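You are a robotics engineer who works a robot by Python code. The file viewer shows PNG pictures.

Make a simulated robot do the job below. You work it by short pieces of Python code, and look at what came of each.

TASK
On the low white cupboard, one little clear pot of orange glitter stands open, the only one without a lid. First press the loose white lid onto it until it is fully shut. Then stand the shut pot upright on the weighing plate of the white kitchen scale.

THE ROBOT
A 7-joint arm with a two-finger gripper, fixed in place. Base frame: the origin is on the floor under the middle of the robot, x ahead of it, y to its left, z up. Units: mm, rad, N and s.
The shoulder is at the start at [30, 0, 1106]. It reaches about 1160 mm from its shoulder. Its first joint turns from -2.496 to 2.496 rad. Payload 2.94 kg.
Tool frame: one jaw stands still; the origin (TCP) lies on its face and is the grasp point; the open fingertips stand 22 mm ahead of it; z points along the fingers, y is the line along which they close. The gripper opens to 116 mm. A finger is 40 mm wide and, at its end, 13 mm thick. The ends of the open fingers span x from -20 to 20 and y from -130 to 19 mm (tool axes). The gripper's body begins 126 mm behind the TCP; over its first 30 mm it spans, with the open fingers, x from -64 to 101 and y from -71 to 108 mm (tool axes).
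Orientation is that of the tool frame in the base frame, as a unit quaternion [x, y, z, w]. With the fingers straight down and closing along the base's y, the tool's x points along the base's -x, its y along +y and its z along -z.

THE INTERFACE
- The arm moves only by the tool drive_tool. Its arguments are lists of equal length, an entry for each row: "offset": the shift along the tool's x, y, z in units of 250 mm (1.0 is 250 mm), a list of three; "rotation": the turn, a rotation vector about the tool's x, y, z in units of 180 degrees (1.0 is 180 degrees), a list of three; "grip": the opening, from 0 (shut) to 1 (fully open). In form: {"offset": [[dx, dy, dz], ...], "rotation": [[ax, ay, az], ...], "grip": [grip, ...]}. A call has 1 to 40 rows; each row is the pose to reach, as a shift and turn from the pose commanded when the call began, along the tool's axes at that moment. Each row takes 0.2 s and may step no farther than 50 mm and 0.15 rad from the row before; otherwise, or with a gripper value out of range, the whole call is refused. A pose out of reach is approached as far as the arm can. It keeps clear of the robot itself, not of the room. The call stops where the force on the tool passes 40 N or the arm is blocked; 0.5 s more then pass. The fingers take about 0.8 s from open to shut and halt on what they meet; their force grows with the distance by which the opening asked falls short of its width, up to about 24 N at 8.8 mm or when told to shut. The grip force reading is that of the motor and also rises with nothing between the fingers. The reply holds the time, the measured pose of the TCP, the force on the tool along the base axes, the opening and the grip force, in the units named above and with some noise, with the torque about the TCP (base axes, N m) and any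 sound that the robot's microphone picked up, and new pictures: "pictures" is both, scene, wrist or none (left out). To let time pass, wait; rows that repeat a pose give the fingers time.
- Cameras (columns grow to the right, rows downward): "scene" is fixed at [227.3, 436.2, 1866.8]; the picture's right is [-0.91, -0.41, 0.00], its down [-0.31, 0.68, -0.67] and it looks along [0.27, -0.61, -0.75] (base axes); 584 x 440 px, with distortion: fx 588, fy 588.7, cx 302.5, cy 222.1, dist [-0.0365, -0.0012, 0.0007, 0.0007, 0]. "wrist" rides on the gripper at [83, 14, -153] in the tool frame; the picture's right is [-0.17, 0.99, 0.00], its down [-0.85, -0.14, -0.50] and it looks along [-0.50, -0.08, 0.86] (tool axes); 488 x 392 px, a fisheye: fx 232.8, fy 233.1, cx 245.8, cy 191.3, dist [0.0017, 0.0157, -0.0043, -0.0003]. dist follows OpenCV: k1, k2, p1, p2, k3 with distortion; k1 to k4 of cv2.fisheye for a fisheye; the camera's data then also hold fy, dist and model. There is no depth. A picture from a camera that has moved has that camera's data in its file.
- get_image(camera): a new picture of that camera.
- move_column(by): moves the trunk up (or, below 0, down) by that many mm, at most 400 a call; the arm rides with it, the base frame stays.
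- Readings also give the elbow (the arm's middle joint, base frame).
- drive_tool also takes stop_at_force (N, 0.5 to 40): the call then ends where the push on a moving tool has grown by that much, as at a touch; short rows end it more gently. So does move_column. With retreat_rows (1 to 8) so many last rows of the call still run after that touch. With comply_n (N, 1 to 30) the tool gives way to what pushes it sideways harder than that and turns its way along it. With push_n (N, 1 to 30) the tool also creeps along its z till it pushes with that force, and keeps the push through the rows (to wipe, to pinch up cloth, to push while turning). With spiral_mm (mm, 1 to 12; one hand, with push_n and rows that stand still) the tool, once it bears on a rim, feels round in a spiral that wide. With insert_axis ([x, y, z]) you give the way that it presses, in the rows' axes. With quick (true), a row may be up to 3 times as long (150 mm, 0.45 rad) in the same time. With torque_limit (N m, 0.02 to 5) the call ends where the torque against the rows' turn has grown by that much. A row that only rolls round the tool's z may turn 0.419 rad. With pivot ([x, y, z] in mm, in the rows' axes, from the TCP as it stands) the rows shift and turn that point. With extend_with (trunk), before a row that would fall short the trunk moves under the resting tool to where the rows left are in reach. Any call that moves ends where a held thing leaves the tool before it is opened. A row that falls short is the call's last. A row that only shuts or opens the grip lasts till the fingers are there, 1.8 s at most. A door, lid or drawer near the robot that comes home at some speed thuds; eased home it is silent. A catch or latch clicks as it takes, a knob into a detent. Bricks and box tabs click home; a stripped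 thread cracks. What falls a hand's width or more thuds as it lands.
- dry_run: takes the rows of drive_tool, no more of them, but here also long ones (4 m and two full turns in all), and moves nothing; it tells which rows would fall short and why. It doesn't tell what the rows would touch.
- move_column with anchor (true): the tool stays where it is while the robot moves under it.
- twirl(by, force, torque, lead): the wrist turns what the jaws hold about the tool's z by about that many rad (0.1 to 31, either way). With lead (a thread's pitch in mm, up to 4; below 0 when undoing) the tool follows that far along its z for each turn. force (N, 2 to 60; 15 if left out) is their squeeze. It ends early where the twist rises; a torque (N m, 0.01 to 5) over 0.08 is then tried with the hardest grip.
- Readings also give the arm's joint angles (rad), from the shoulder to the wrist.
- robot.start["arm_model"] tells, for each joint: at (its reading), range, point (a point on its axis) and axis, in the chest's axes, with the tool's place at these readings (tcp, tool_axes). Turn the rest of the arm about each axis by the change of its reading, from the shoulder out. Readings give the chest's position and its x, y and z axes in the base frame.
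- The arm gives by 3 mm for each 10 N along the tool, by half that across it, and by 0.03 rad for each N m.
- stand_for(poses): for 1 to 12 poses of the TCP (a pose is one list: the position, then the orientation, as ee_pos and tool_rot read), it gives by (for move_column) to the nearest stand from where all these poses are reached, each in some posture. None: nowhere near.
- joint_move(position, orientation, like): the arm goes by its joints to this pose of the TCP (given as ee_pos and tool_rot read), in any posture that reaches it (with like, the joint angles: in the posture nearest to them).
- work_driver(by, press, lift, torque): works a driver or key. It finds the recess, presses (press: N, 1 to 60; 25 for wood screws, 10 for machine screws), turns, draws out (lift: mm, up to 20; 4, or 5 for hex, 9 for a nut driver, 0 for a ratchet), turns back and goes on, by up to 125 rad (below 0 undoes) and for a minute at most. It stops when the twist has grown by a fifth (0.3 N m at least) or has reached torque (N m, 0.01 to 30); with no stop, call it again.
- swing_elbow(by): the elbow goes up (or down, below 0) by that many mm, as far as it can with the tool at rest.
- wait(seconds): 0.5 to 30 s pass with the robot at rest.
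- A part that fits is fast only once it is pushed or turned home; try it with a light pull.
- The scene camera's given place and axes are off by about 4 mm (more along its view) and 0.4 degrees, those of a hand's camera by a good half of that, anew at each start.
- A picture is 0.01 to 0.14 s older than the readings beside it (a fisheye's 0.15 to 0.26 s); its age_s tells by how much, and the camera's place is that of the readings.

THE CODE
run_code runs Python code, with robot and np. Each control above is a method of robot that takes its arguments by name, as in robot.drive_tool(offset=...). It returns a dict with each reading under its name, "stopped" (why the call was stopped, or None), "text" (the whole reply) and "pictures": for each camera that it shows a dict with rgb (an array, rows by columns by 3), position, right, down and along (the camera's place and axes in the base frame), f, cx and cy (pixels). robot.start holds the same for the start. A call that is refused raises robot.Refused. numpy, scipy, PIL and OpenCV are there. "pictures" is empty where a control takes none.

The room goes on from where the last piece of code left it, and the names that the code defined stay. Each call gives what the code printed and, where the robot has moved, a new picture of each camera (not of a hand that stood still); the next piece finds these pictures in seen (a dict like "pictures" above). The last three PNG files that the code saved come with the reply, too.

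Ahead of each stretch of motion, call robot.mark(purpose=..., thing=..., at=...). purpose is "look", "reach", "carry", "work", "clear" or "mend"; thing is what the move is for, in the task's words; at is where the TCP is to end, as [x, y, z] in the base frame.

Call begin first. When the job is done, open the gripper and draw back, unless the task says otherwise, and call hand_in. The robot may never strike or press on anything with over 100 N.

Request:
begin()

```text
The code runs in /workdir/runs/start0.
time: 0.0
ee_pos: [289.1, -471.6, 1100.8]
tool_rot: [0.0, 1.0, 0.001, -0.001]
wrist_force: [0.0, 0.1, -0.4]
wrist_torque: [0.0, 0.0, 0.0]
grip_width: 116.1
grasp_force: 0.0
joint angles: [0.866, 0.199, 0.187, 0.346, -0.337, 0.384, -0.941]
elbow: [178.5, -313.9, 1530.8]
trunk travel left (down, up): [-284.0, 206.0]
chest position: [1.8, -2.3, 1189.7]
chest axes: [[1.0, 0.0, -0.001], [0.0, 1.0, 0.0018], [0.001, -0.0018, 1.0]]
at 0 s; pictures: scene, wrist
```

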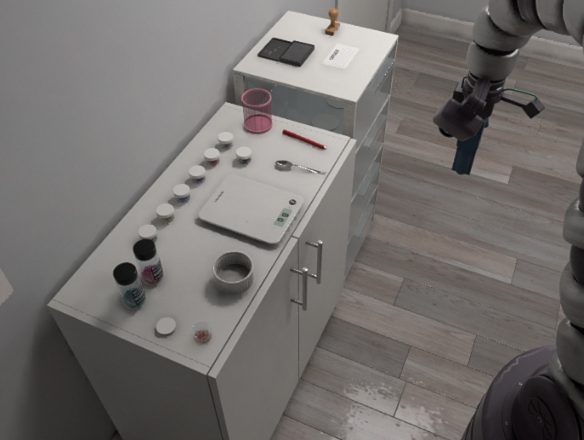

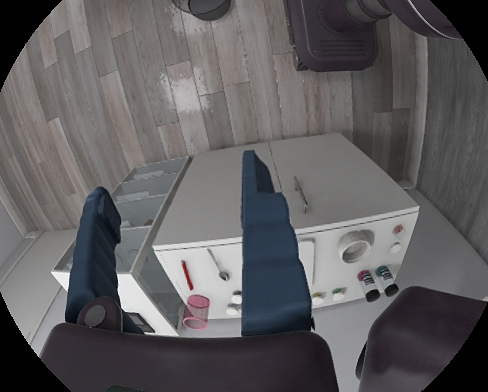

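```python
from PIL import Image
import cv2
s=robot.start
print({k:v for k,v in s.items() if k not in('pictures',)})
for c,p in s['pictures'].items():
    print(c,{k:v for k,v in p.items() if k!='rgb'})
im=Image.fromarray(s['pictures']['scene']['rgb'])
im.crop((100,220,280,380)).resize((1080,960),Image.BICUBIC).save('a.png')
im.crop((130,80,350,270)).resize((1100,950),Image.BICUBIC).save('b.png')
im=Image.fromarray(s['pictures']['wrist']['rgb'])
im.crop((280,180,440,320)).resize((1120,980),Image.BICUBIC).save('c.png')
```

```text
{'stopped': None, 'text': 'time: 0.0\nee_pos: [289.1, -471.6, 1100.8]\ntool_rot: [0.0, 1.0, 0.001, -0.001]\nwrist_force: [0.0, 0.1, -0.4]\nwrist_torque: [0.0, 0.0, 0.0]\ngrip_width: 116.1\ngrasp_force: 0.0\njoint angles: [0.866, 0.199, 0.187, 0.346, -0.337, 0.384, -0.941]\nelbow: [178.5, -313.9, 1530.8]\ntrunk travel left (down, up): [-284.0, 206.0]\nchest position: [1.8, -2.3, 1189.7]\nchest axes: [[1.0, 0.0, -0.001], [0.0, 1.0, 0.0018], [0.001, -0.0018, 1.0]]', 'time': 0.0, 'ee_pos': [289.1, -471.6, 1100.8], 'tool_rot': [0.0, 1.0, 0.001, -0.001], 'wrist_force': [0.0, 0.1, -0.4], 'wrist_torque': [0.0, 0.0, 0.0], 'grip_width': 116.1, 'grasp_force': 0.0, 'joint angles': [0.866, 0.199, 0.187, 0.346, -0.337, 0.384, -0.941], 'elbow': [178.5, -313.9, 1530.8], 'trunk travel left (down, up)': [-284.0, 206.0], 'chest position': [1.8, -2.3, 1189.7], 'chest axes': [[1.0, 0.0, -0.001], [0.0, 1.0, 0.0018], [0.001, -0.0018, 1.0]], 'arm_model': {'at': [0.86551, 0.19844, 0.18692, 0.3454, -0.33755, 0.38415, -0.94038], 'range': [[-2.46091, 2.46091], [-0.41888, 0.64577], [-0.62832, 0.62832], [-0.29671, 0.64577], [-2.86234, 2.86234], [-0.68068, 0.68068], [-3.00197, 3.00197]], 'point': [[28.9, 2.0, -84.0], [54.5, -27.9, 130.8], [93.9, -93.6, 242.9], [174.2, -311.6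, 342.5], [210.9, -362.0, 315.0], [286.9, -466.2, 178.3], [286.9, -466.4, 118.3]], 'axis': [[0.001, -0.0018, -1.0], [2.2843, 1.9448, -0.0013], [1.0747, -1.263, -1.1179], [3.3651, 1.7924, 1.2098], [0.5389, -0.7393, -0.4038], [2.4237, 1.7679, -0.0017], [0.001, -0.0024, -1.0]], 'slides': [False, False, False, False, False, False, False], 'tcp': [287.1, -466.8, -84.7], 'tool_axes': [[-1.0, 0.0003, -0.001], [0.0003, 1.0, -0.0024], [0.001, -0.0024, -1.0]]}}
scene {'position': array([ 227.3,  436.2, 1866.8]), 'right': array([-0.9123, -0.4095,  0.    ]), 'down': array([-0.3055,  0.6805, -0.666 ]), 'along': array([ 0.2728, -0.6076, -0.7459]), 'f': 588.0, 'cx': 302.5, 'cy': 222.1, 'fy': 588.7, 'dist': array([-0.0365, -0.0012,  0.0007,  0.0007,  0.    ]), 'model': 'radial', 'age_s': 0.084}
wrist {'position': array([ 205.7, -457.2, 1254.8]), 'right': array([1.670e-01, 9.859e-01, 4.000e-04]), 'down': array([ 0.8524, -0.1446,  0.5025]), 'along': array([ 0.4955, -0.0836, -0.8646]), 'f': 232.8, 'cx': 245.8, 'cy': 191.3, 'fy': 233.1, 'dist': array([ 0.0017,  0.0157, -0.0043, -0.0003]), 'model': 'fisheye', 'age_s': 0.246}
at 0 s; pictures: a.png, b.png, c.png
```

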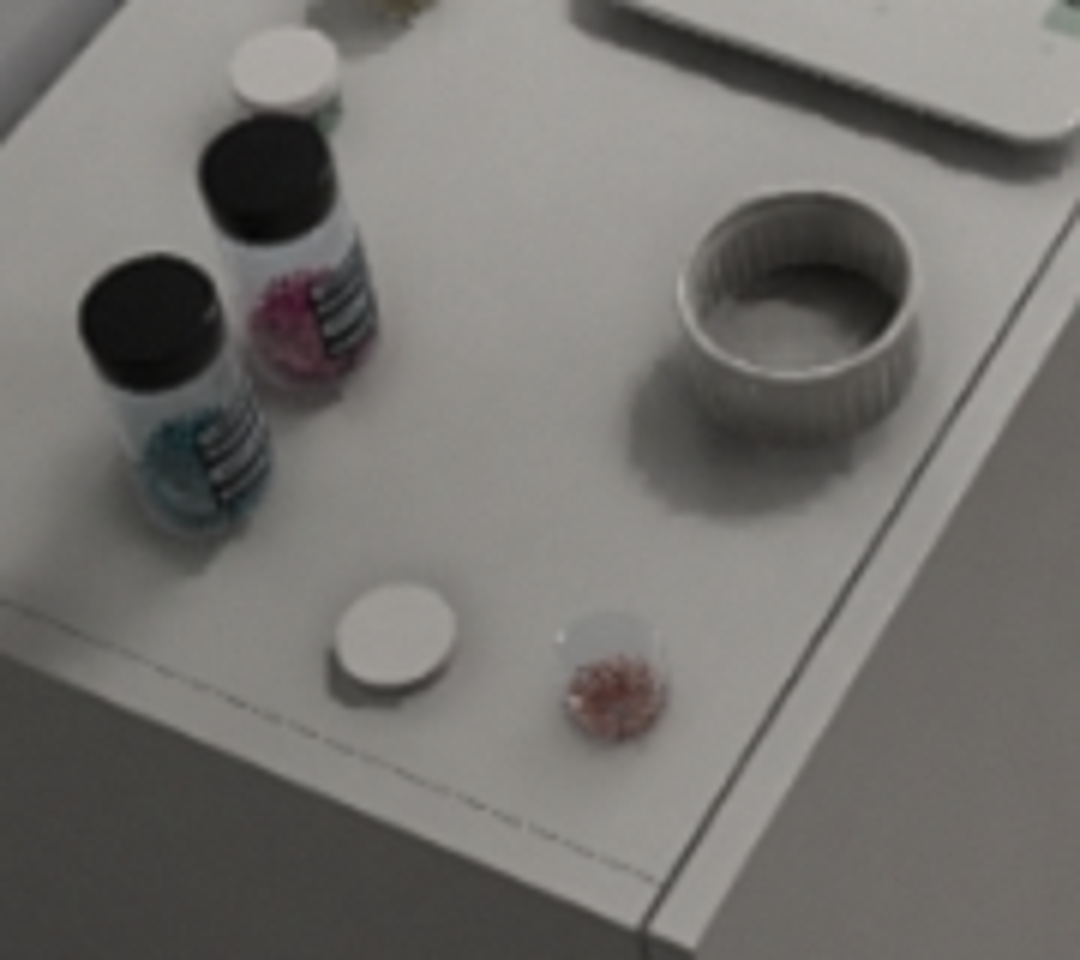

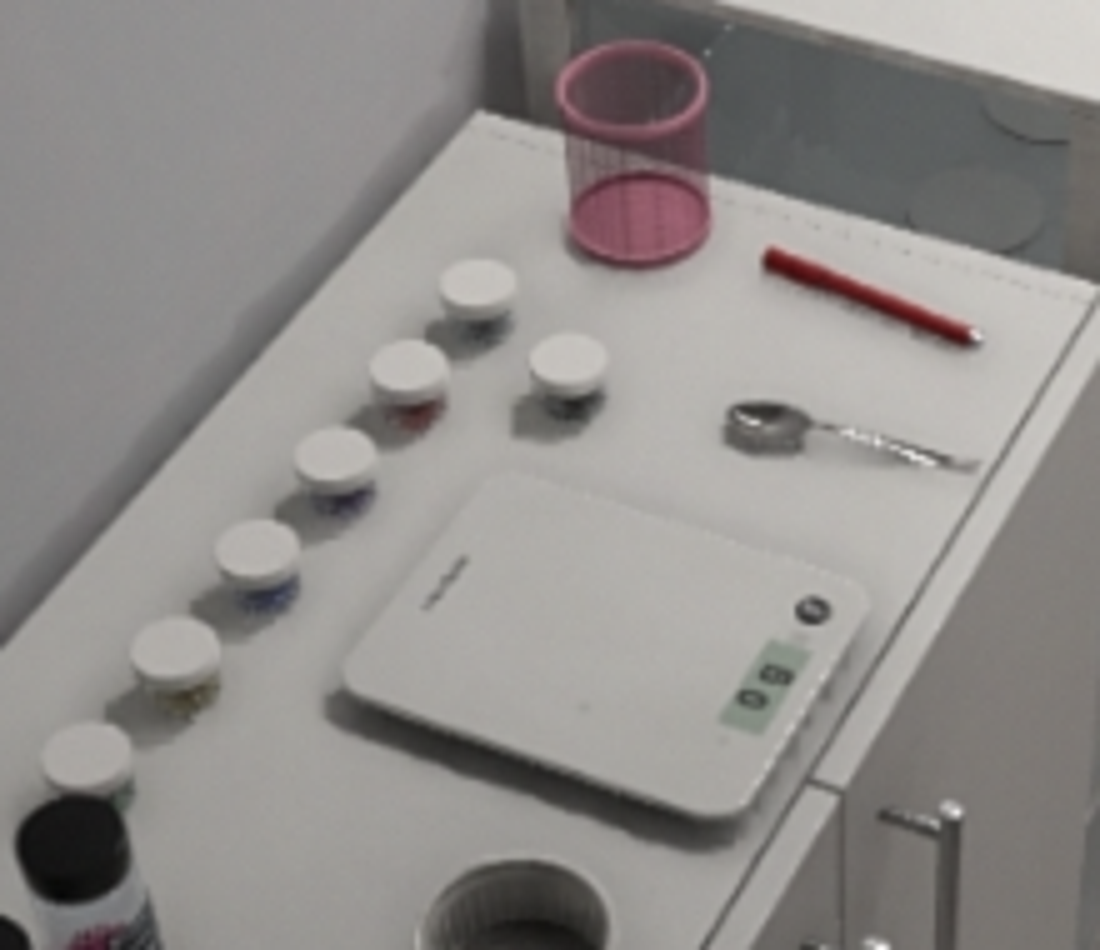

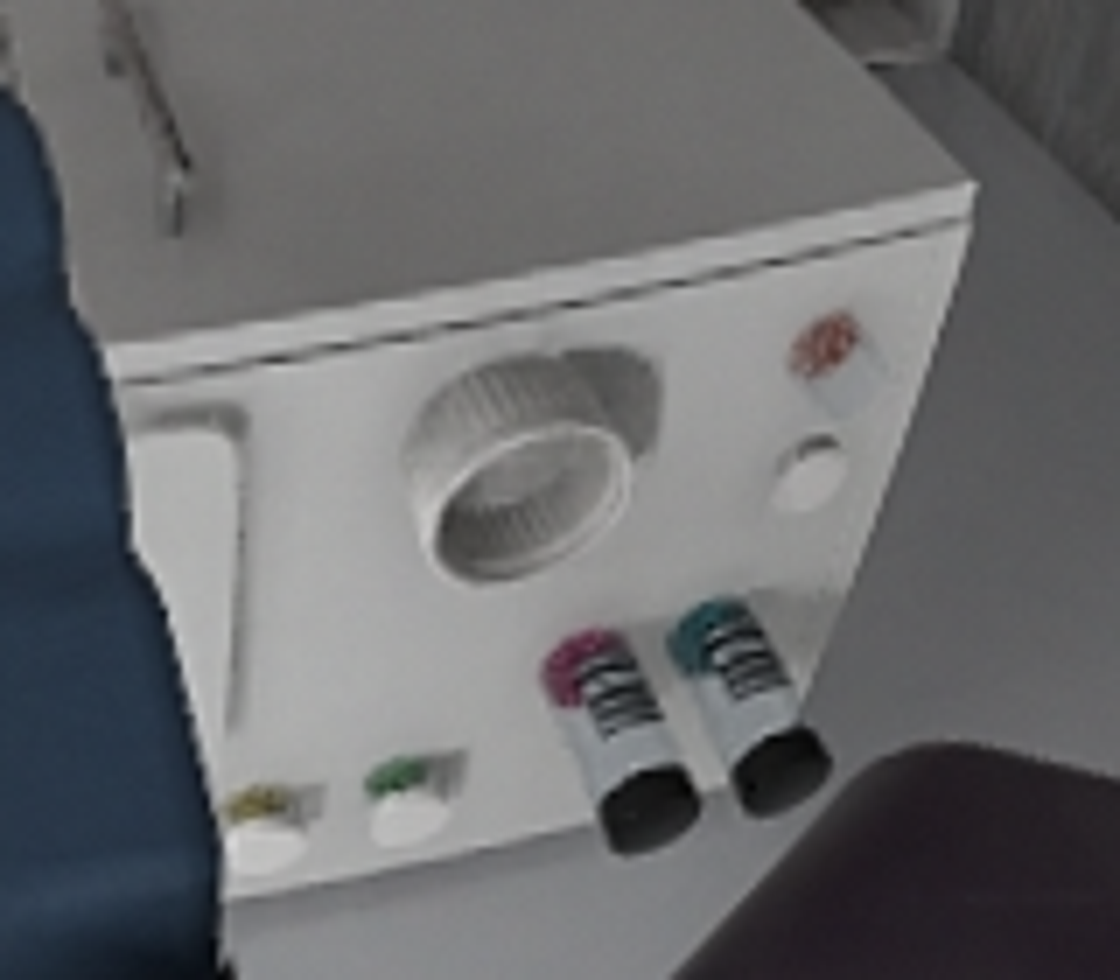

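```python
from scipy.spatial.transform import Rotation as Rot
def Kof(p): return np.array([[p['f'],0,p['cx']],[0,p['fy'],p['cy']],[0,0,1.]])
def Rof(p):
    R=np.array([p['right'],p['down'],p['along']]).T
    u,_,vt=np.linalg.svd(R); return u@vt
def ray(p,uv):
    pt=np.array(uv,float).reshape(-1,1,2)
    if p['model']=='fisheye': n=cv2.fisheye.undistortPoints(pt,Kof(p),np.array(p['dist'],float))
    else: n=cv2.undistortPoints(pt,Kof(p),np.array(p['dist'],float))
    n=n.reshape(-1,2); d=np.c_[n,np.ones(len(n))]@Rof(p).T
    d/=np.linalg.norm(d,axis=1)[:,None]
    return d[0] if np.ndim(uv)==1 else d
def proj(p,X):
    X=np.array(X,float); c=(X.reshape(-1,3)-p['position'])@Rof(p)
    if p['model']=='fisheye':
        r=np.hypot(c[:,0],c[:,1]); th=np.arctan2(r,c[:,2]); k=p['dist']
        td=th*(1+k[0]*th**2+k[1]*th**4+k[2]*th**6+k[3]*th**8)
        uv=np.c_[p['f']*td*c[:,0]/np.maximum(r,1e-9)+p['cx'],p['fy']*td*c[:,1]/np.maximum(r,1e-9)+p['cy']]
    else:
        uv=cv2.projectPoints(c.reshape(-1,1,3),np.zeros(3),np.zeros(3),Kof(p),np.array(p['dist'],float))[0].reshape(-1,2)
    return uv[0] if X.ndim==1 else uv
def onz(p,uv,z):
    d=ray(p,uv); o=np.array(p['position'])
    return o+d*((z-o[2])/d[...,2])[...,None] if d.ndim>1 else o+d*(z-o[2])/d[2]
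def tri(obs):
    A=np.zeros((3,3));b=np.zeros(3)
    for p,uv in obs:
        d=ray(p,uv);M=np.eye(3)-np.outer(d,d);A+=M;b+=M@p['position']
    X=np.linalg.solve(A,b)
    return X,[np.round(proj(p,X)-uv,1) for p,uv in obs]
S0=s['pictures']['scene'];W0=s['pictures']['wrist']
fa=lambda x,y:(100+x/6-.5,220+y/6-.5)
fb=lambda x,y:(130+x/5-.5,80+y/5-.5)
fc=lambda x,y:(280+x/7-.5,180+y/7-.5)
np.set_printoptions(precision=1,suppress=True)
for n,a,c in [('corner',fa(695,947),fc(977,183)),('lid',fa(396,634),fc(812,478)),('glit',fa(615,698),fc(826,345)),('ramekin',fa(797,285),fc(526,502)),('teal cap',fa(150,308),fc(785,778)),('pink cap',fa(265,165),fc(652,815)),('corner2',(355.5,139.5),(152.5,245.5))]:
    print(n,*tri([(S0,a),(W0,c)]))
```

```text
corner [612.9   4.9 782.5] [array([-0.1, -0.1]), array([ 0. , -0.1])]
lid [765.9 -52.6 791.2] [array([0.1, 0.2]), array([-0. ,  0.1])]
glit [683.7 -64.4 786.9] [array([0.1, 0.1]), array([-0. ,  0.1])]
ramekin [ 696.9 -227.5  823.9] [array([-0.1, -0.2]), array([ 0. , -0.2])]
teal cap [868.3 -85.  886.6] [array([0.2, 0.4]), array([-0.1,  0.3])]
pink cap [ 869.4 -156.2  885.3] [array([0.1, 0.3]), array([-0.1,  0.2])]
corner2 [ 621.9 -813.1  768.8] [array([-0.1, -0.9]), array([ 0.4, -0.7])]
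at 0 s; pictures: none, as the robot has not moved
```

```python
def avg(cam,n=8):
    ps=[robot.get_image(camera=cam)['pictures'][cam] for _ in range(n)]
    p=dict(ps[-1]); p['rgb']=np.mean([q['rgb'].astype(float) for q in ps],axis=0)
    for k in('position','right','down','along'): p[k]=np.mean([q[k] for q in ps],axis=0)
    return p
def crop(p,box,sc,name,lo=None,hi=None,curves=(),pts=()):
    x0,y0,x1,y1=box
    a=np.array(p['rgb'],np.float32)[y0:y1,x0:x1]
    a=cv2.resize(a,None,fx=sc,fy=sc,interpolation=cv2.INTER_CUBIC)
    if lo is None: lo=np.percentile(a,0.5)
    if hi is None: hi=np.percentile(a,99.8)
    a=np.ascontiguousarray(np.clip((a-lo)/(hi-lo)*255,0,255).astype(np.uint8))
    cols=[(255,0,0),(0,200,0),(0,80,255),(255,200,0),(255,0,255),(0,220,220)]
    for i,c in enumerate(curves):
        q=(np.array(c)+.5-[x0,y0])*sc-.5
        for u in q: cv2.circle(a,(int(round(u[0])),int(round(u[1]))),1,cols[i%6],-1)
    Image.fromarray(a).save(name)
def circ(c,r,n=60):
    t=np.linspace(0,2*np.pi,n,endpoint=False); return np.c_[c[0]+r*np.cos(t),c[1]+r*np.sin(t),np.full(n,c[2])]
S1=avg('scene',12);W1=avg('wrist',8)
crop(S1,(145,305,225,355),14,'a.png')
crop(W1,(380,215,415,260),22,'b.png')
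crop(S1,(130,160,220,250),11,'c.png')
```

```text
at 0 s; pictures: a.png, b.png, c.png
```

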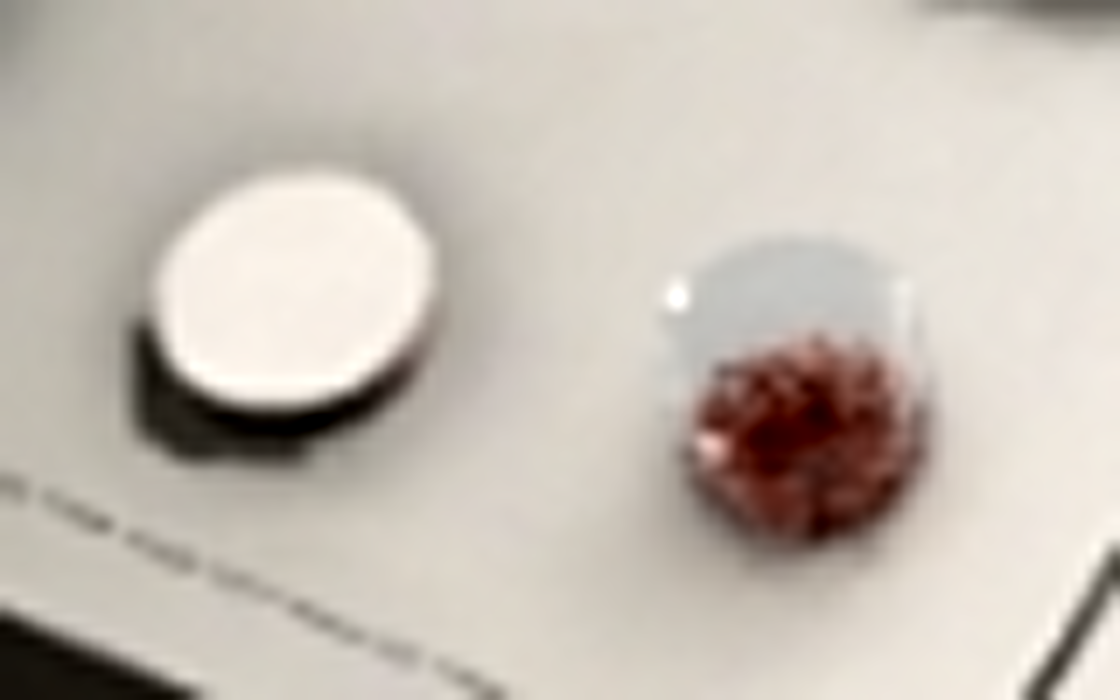

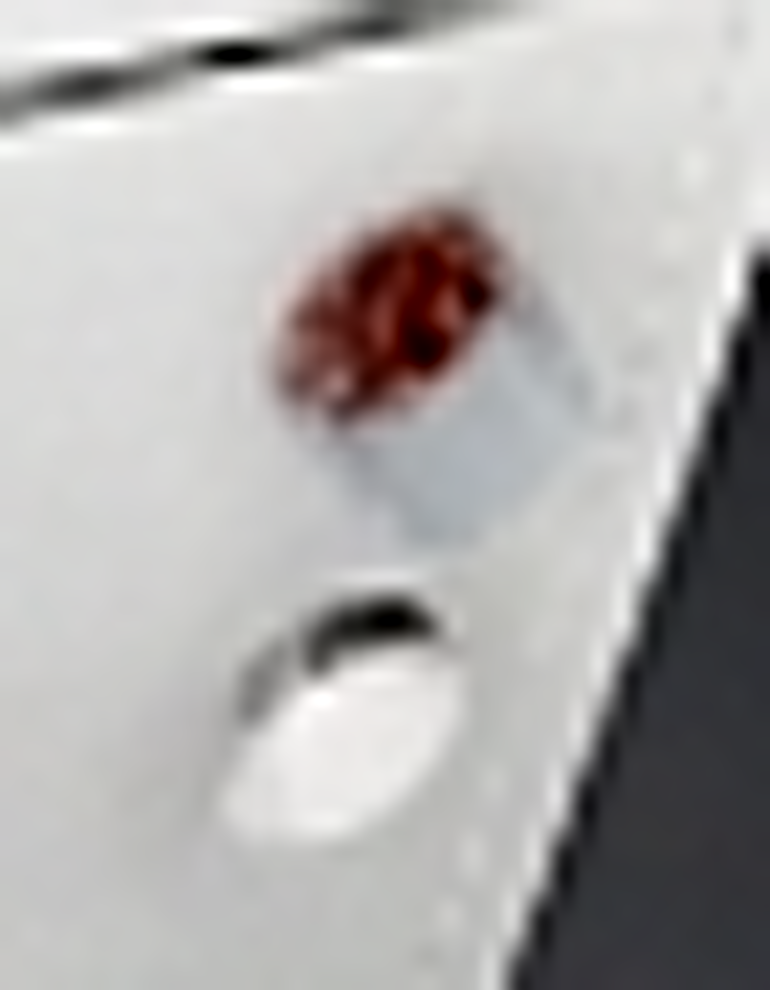

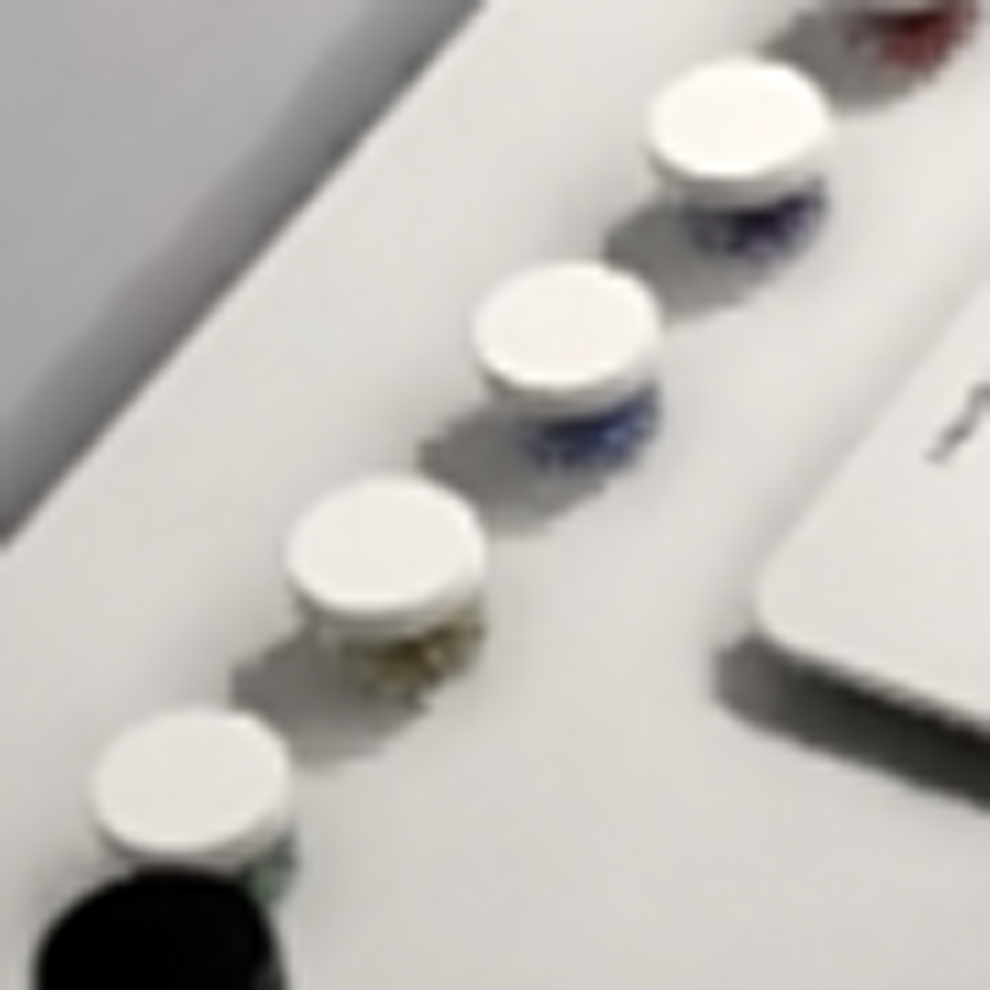

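```python
def fitc(P):
    A=np.c_[2*P[:,0],2*P[:,1],np.ones(len(P))];b=(P[:,:2]**2).sum(1)
    x=np.linalg.lstsq(A,b,rcond=None)[0];r=np.sqrt(x[2]+x[0]**2+x[1]**2)
    return x[:2],r,np.std(np.linalg.norm(P[:,:2]-x[:2],axis=1))
def un(box,sc,pts): return np.array(pts,float)/sc+np.array(box[:2])-.5
b=(145,305,225,355)
pts=un(b,14,[(152,300),(200,210),(310,168),(400,198),(437,270),(395,360),(280,410),(190,382)])
print(fitc(onz(S1,pts,791)))
pts=un(b,14,[(657,330),(700,265),(790,232),(880,260),(922,320)])
for z in (805,812,820): print(z,fitc(onz(S1,pts,z)))
pts=un(b,14,[(678,450),(725,525),(810,552),(890,510),(930,430)])
print(fitc(onz(S1,pts,782)))
for n,a,c in [('green lid',un((130,160),11,(190,782)),fc(410,818)),('yellow lid',un((130,160),11,(386,545)),fc(265,845))]:
    print(n,*tri([(S0,a),(W0,c)]))
for uv in [(335,680),(500,462),(880,585),(738,828),(812,608),(765,685)]:
    print(onz(S1,fb(*uv),800))
print(tri([(S0,fb(738,828)),(W0,fc(240,425))]))
crop(S1,b,14,'a.png',curves=[proj(S1,circ((765.9,-52.6,791),21.5)),proj(S1,circ((683.7,-64.4,782),19.5)),proj(S1,circ((683.7,-64.4,815),19.5))])
crop(W1,(380,215,415,260),22,'b.png',curves=[proj(W1,circ((765.9,-52.6,791),21.5)),proj(W1,circ((683.7,-64.4,782),19.5)),proj(W1,circ((683.7,-64.4,815),19.5))])
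crop(W1,(40,130,340,392),4,'c.png',lo=0,hi=160)
```

```text
(array([766.6, -53.3]), np.float64(21.37207862253141), np.float64(0.14351055759232315))
805 (array([686.8, -68.4]), np.float64(20.12217500526125), np.float64(0.2950716539932348))
812 (array([683.8, -65.1]), np.float64(19.98951798409295), np.float64(0.29312637091062793))
820 (array([680.3, -61.3]), np.float64(19.837909959894485), np.float64(0.290903190244896))
(array([686. , -66.7]), np.float64(18.81021408809609), np.float64(0.4921343061182466))
green lid [ 941.5 -247.6  811. ] [array([-0.1, -0.2]), array([ 0. , -0.1])]
yellow lid [ 941.5 -324.8  810.3] [array([-0. , -0.1]), array([ 0. , -0.1])]
[ 864.3 -345.8  800. ]
[ 865.6 -515.6  800. ]
[ 646. -515.  800.]
[ 642.2 -342.3  800. ]
[ 670.6 -486.3  800. ]
[ 669.7 -429.5  800. ]
(array([ 644.7, -344.6,  799.9]), [array([-0.5, -1. ]), array([ 0.3, -0.9])])
at 0 s; pictures: a.png, b.png, c.png
```

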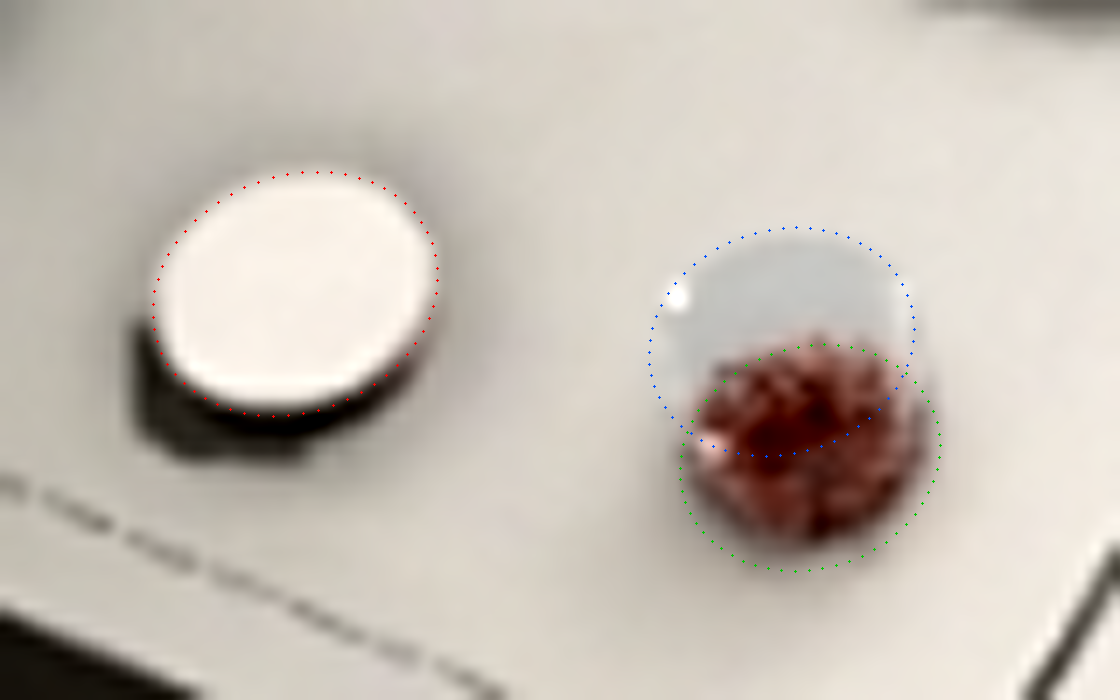

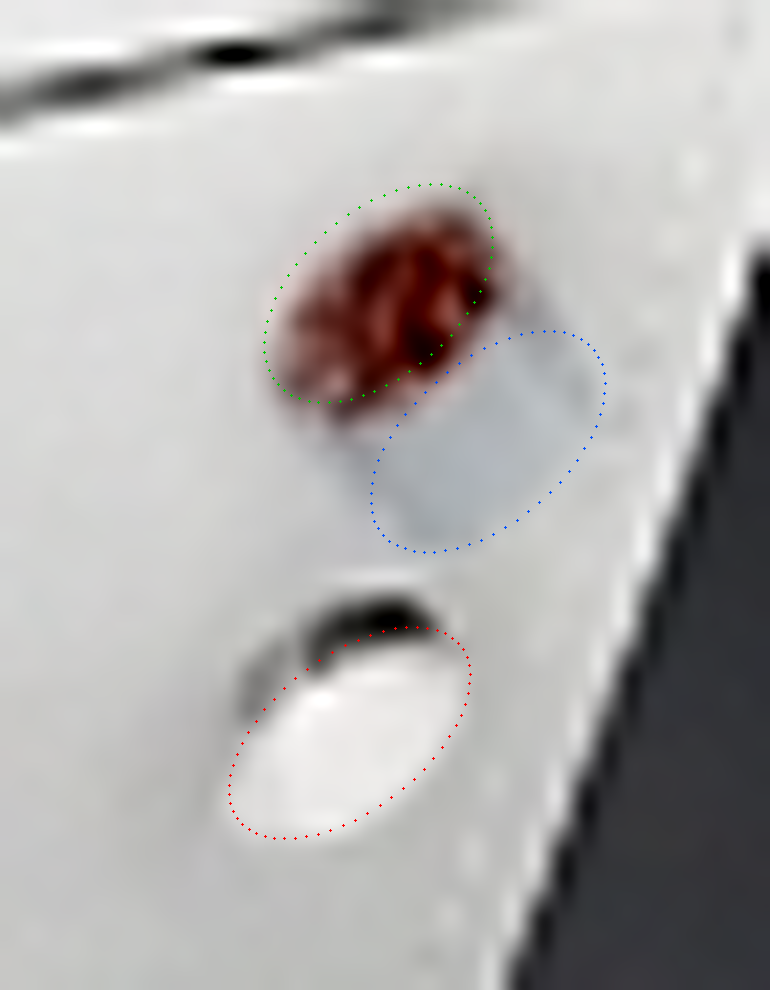

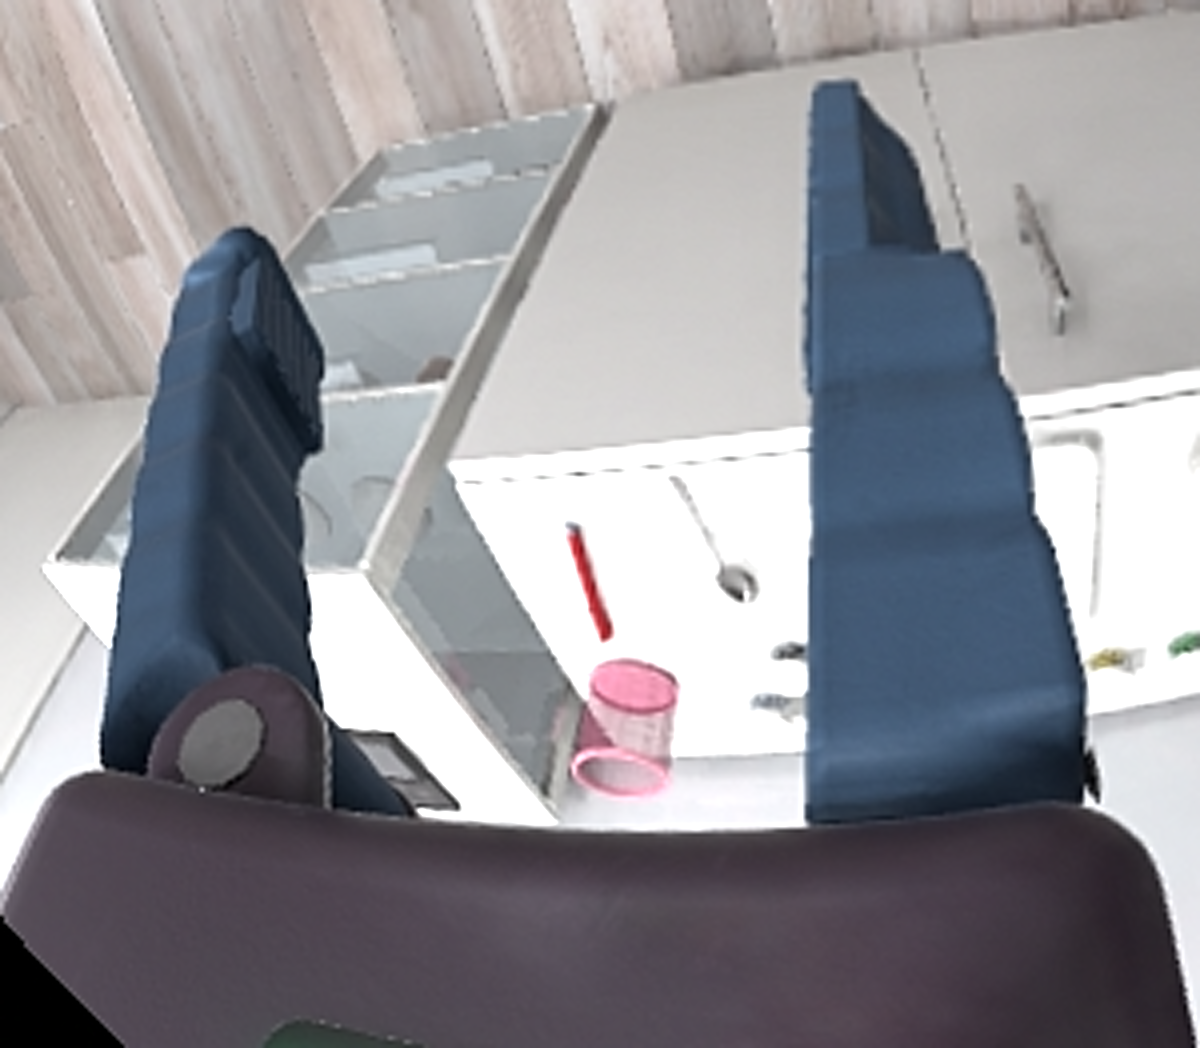

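```python
Q=[0,1,0,0]
print(robot.stand_for(poses=[[766,-28,900]+Q,[766,-28,803]+Q,[684,-43,860]+Q,[684,-43,815]+Q,[770,-410,900]+Q,[770,-410,835]+Q]))
def pose(r): return np.array(r['ee_pos'],float),Rot.from_quat(r['tool_rot'])
p0,R0=pose(s)
def totool(p,r):
    P,R=pose(r);q=dict(p);q['position']=R.inv().apply(p['position']-P)
    for k in('right','down','along'): q[k]=R.inv().apply(p[k])
    return q
T=totool(W0,s);print(T['position'],np.round(Rof(T).T,4).tolist())
def ony(p,uv,y):
    d=ray(p,uv);o=p['position'];return o+d*(y-o[1])/d[1]
for uv,y in [((820,83),0),((855,83),13),((245,228),-120),((260,258),-116),((322,350),-116),((322,450),-116),((255,335),-116),((185,270),-130)]:
    print(uv,ony(T,un((40,130),4,uv),y))
def box(xs,ys,z): 
    c=np.array([[xs[0],ys[0],z],[xs[1],ys[0],z],[xs[1],ys[1],z],[xs[0],ys[1],z],[xs[0],ys[0],z]],float)
    return np.vstack([np.linspace(c[i],c[i+1],15) for i in range(4)])
T['rgb']=W1['rgb']
crop(T,(40,130,340,392),4,'c.png',lo=0,hi=160,curves=[proj(T,box((-20,20),(0,13),22)),proj(T,box((-20,20),(-129,-116),22)),proj(T,box((-20,20),(0,13),0)),proj(T,box((-20,20),(-129,-116),0))])
d=R0.inv().apply(np.array([766,-22,910])-p0)
print(robot.dry_run(offset=[(d*f/250).tolist() for f in np.linspace(.1,1,10)],rotation=[[0,0,0]]*10,grip=[.6]*10)['text'])
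r=robot.get_image(camera='wrist');print(r['text'])
```

```text
{'stopped': None, 'text': 'by: None', 'by': None, 'pictures': {}}
[  83.7   14.7 -153.8] [[-0.167, 0.986, 0.0012], [-0.8514, -0.1436, -0.5045], [-0.4972, -0.0853, 0.8634]]
(820, 83) [ 6.1  0.  60.8]
(855, 83) [ 62.2  13.  -95.4]
(245, 228) [  22.6 -120.    -4.3]
(260, 258) [  17.  -116.    -8.5]
(322, 350) [ -10.4 -116.    -3.4]
(322, 450) [ -25.8 -116.   -19.9]
(255, 335) [   6.  -116.   -20.7]
(185, 270) [  21.4 -130.   -16.7]
would fall short: row 10 (row 10: the arm can't take that pose from this posture; short by 4.0 mm and 0.0 rad; no clear posture reaches the last pose from here; it does with the tool turned by [0.192, -0.192, 0.0] rad about the base axes; with extend_with the robot looks for a place from which the rows are in reach)
taken
at 0 s; pictures: scene, wrist, c.png
```

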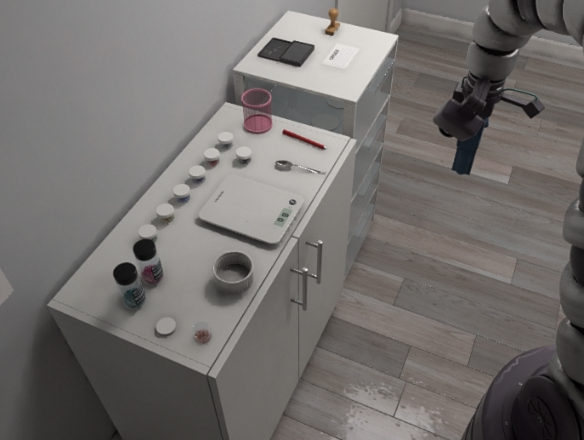

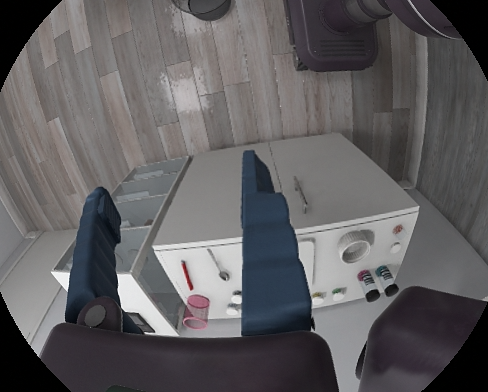

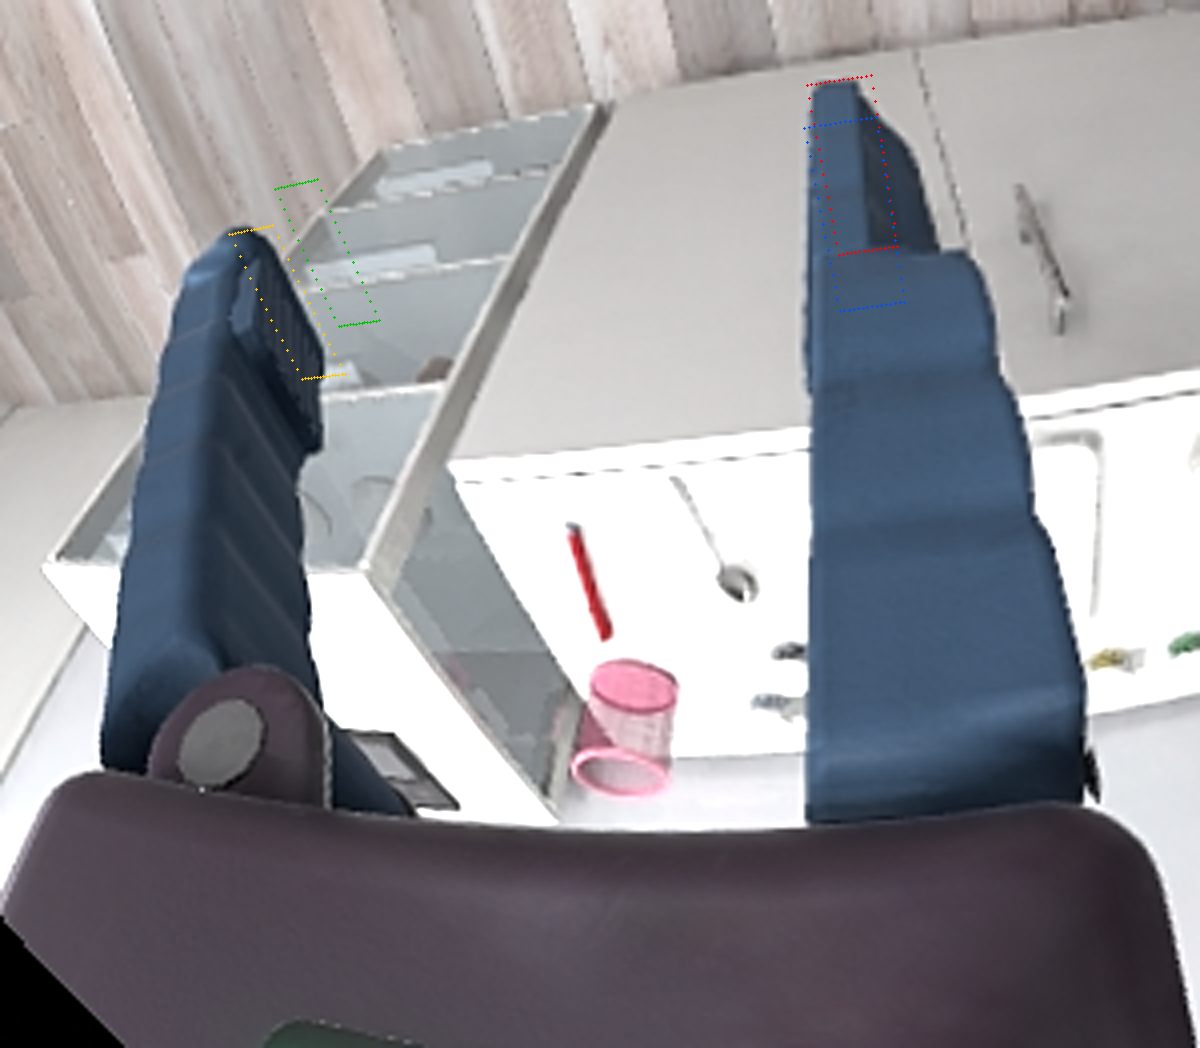

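```python
for P in [[766,-28,900],[766,-28,850],[766,-28,803],[684,-43,860],[684,-43,815],[770,-410,900],[770,-410,835],[750,-400,845],[730,-400,845],[720,-380,845]]:
    print(P,robot.stand_for(poses=[P+Q])['text'])
def rows_to(p_from,R_from,Ps,Rs):
    off=[(R_from.inv().apply(np.array(P)-p_from)/250).tolist() for P in Ps]
    rot=[((R_from.inv()*R).as_rotvec()/np.pi).tolist() for R in Rs]
    return off,rot
RD=Rot.from_quat(Q)
for P in [[766,-28,850],[766,-28,803],[684,-43,860],[684,-43,815],[770,-410,845],[750,-400,845]]:
    o,ro=rows_to(p0,R0,[P],[RD])
    print(P,robot.dry_run(offset=o,rotation=ro,grip=[.6])['text'])
```

```text
[766, -28, 900] by: None
[766, -28, 850] by: None
[766, -28, 803] by: None
[684, -43, 860] by: 0.0
[684, -43, 815] by: 0.0
[770, -410, 900] by: None
[770, -410, 835] by: None
[750, -400, 845] by: None
[730, -400, 845] by: None
[720, -380, 845] by: None
[766, -28, 850] would fall short: row 1 (row 1: joint 2 at its end (1 is at the shoulder); short by 10.0 mm and 0.0 rad; no clear posture reaches the last pose from here; it does with the tool turned by [0.192, -0.192, 0.0] rad about the base axes; with extend_with the robot looks for a place from which the rows are in reach)
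[766, -28, 803] would fall short: row 1 (row 1: joint 2 at its end (1 is at the shoulder); short by 22.0 mm and 0.0 rad; no clear posture reaches the last pose from here; it does with the tool turned by [0.192, -0.192, 0.0] rad about the base axes; with extend_with the robot looks for a place from which the rows are in reach)
[684, -43, 860] every row is in reach
[684, -43, 815] every row is in reach
[770, -410, 845] would fall short: row 1 (row 1: the arm can't take that pose from this posture; short by 163.0 mm and 0.0 rad; no clear posture reaches the last pose from here; it does with the tool turned by [0.0, -0.524, 0.0] rad about the base axes; with extend_with the robot looks for a place from which the rows are in reach)
[750, -400, 845] would fall short: row 1 (row 1: the arm can't take that pose from this posture; short by 135.0 mm and 0.0 rad; no clear posture reaches the last pose from here; it does with the tool turned by [0.0, -0.524, 0.0] rad about the base axes; with extend_with the robot looks for a place from which the rows are in reach)
at 0 s; pictures: scene, wrist
```

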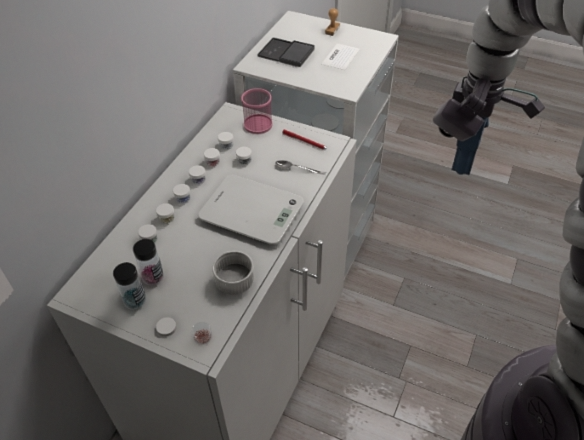

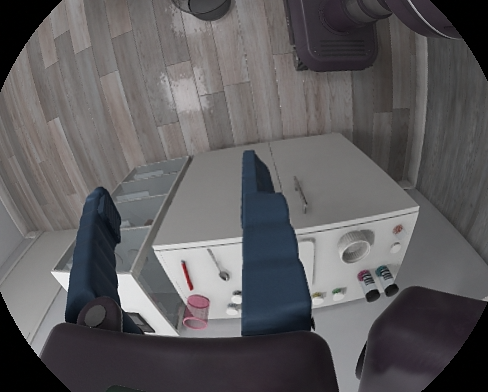

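```python
def ori(tilt,yaw=0,roll=0): return Rot.from_euler('z',yaw)*Rot.from_euler('y',-tilt)*RD*Rot.from_euler('z',roll)
print(ori(.3).apply([0,0,1]).round(2).tolist())
def sf(P,R): return robot.stand_for(poses=[list(map(float,P))+R.as_quat().tolist()])['by']
for t in (0,.03,.06,.1,.15,.2,.3,.4,.5,.6):
    out=[]
    for c,yaw in [((766,-53,783),0),((766,-53,860),0),((684,-64,805),0),((765,-430,825),-.5),((765,-430,870),-.5),((750,-420,825),-.5)]:
        R=ori(t,yaw);P=np.array(c)-R.apply([0,-21.5,22])
        out.append(sf(P,R))
    print(t,out)
for x in (730,740,745,750,755,760):
    print(x,sf([x,-53,803],ori(0,np.pi/2)),sf([x,-53,860],ori(0,np.pi/2)),sf([x,-30,803],ori(0)))
```

```text
[0.3, 0.0, -0.96]
0 [None, None, 0.0, None, None, None]
0.03 [-100.0, 0.0, 0.0, None, None, None]
0.06 [0.0, 0.0, 0.0, None, None, None]
0.1 [0.0, 0.0, 0.0, None, None, None]
0.15 [0.0, 0.0, 0.0, None, None, None]
0.2 [0.0, 0.0, 0.0, None, None, None]
0.3 [0.0, 0.0, 0.0, None, None, None]
0.4 [0.0, 0.0, 0.0, 0.0, 0.0, 0.0]
0.5 [0.0, 0.0, 0.0, 0.0, 0.0, 0.0]
0.6 [0.0, 0.0, 0.0, 0.0, 0.0, 0.0]
730 0.0 0.0 0.0
740 0.0 0.0 0.0
745 0.0 0.0 0.0
750 0.0 0.0 0.0
755 -100.0 0.0 -100.0
760 -100.0 -100.0 -100.0
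at 0 s; pictures: scene, wrist
```

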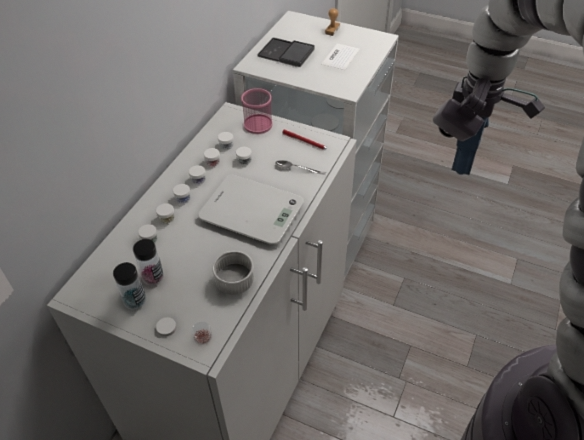

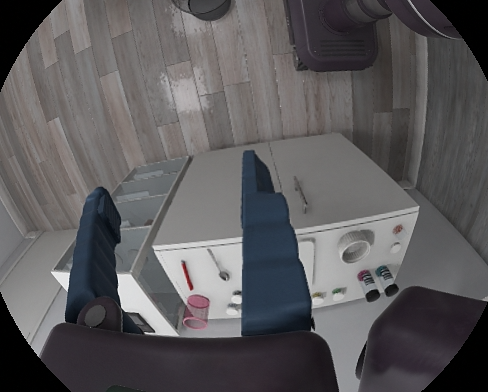

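```python
crop(S1,(425,70,555,185),9,'a.png',lo=0,hi=110)
cv=[proj(S1,p0+R0.apply(box((-20,20),(0,13),22))),proj(S1,p0+R0.apply(box((-20,20),(-129,-116),0)))]
crop(S1,(435,115,505,185),15,'b.png',lo=0,hi=90,curves=cv)
crop(W1,(225,140,305,240),11,'c.png',lo=0,hi=110)
```

```text
at 0 s; pictures: a.png, b.png, c.png
```

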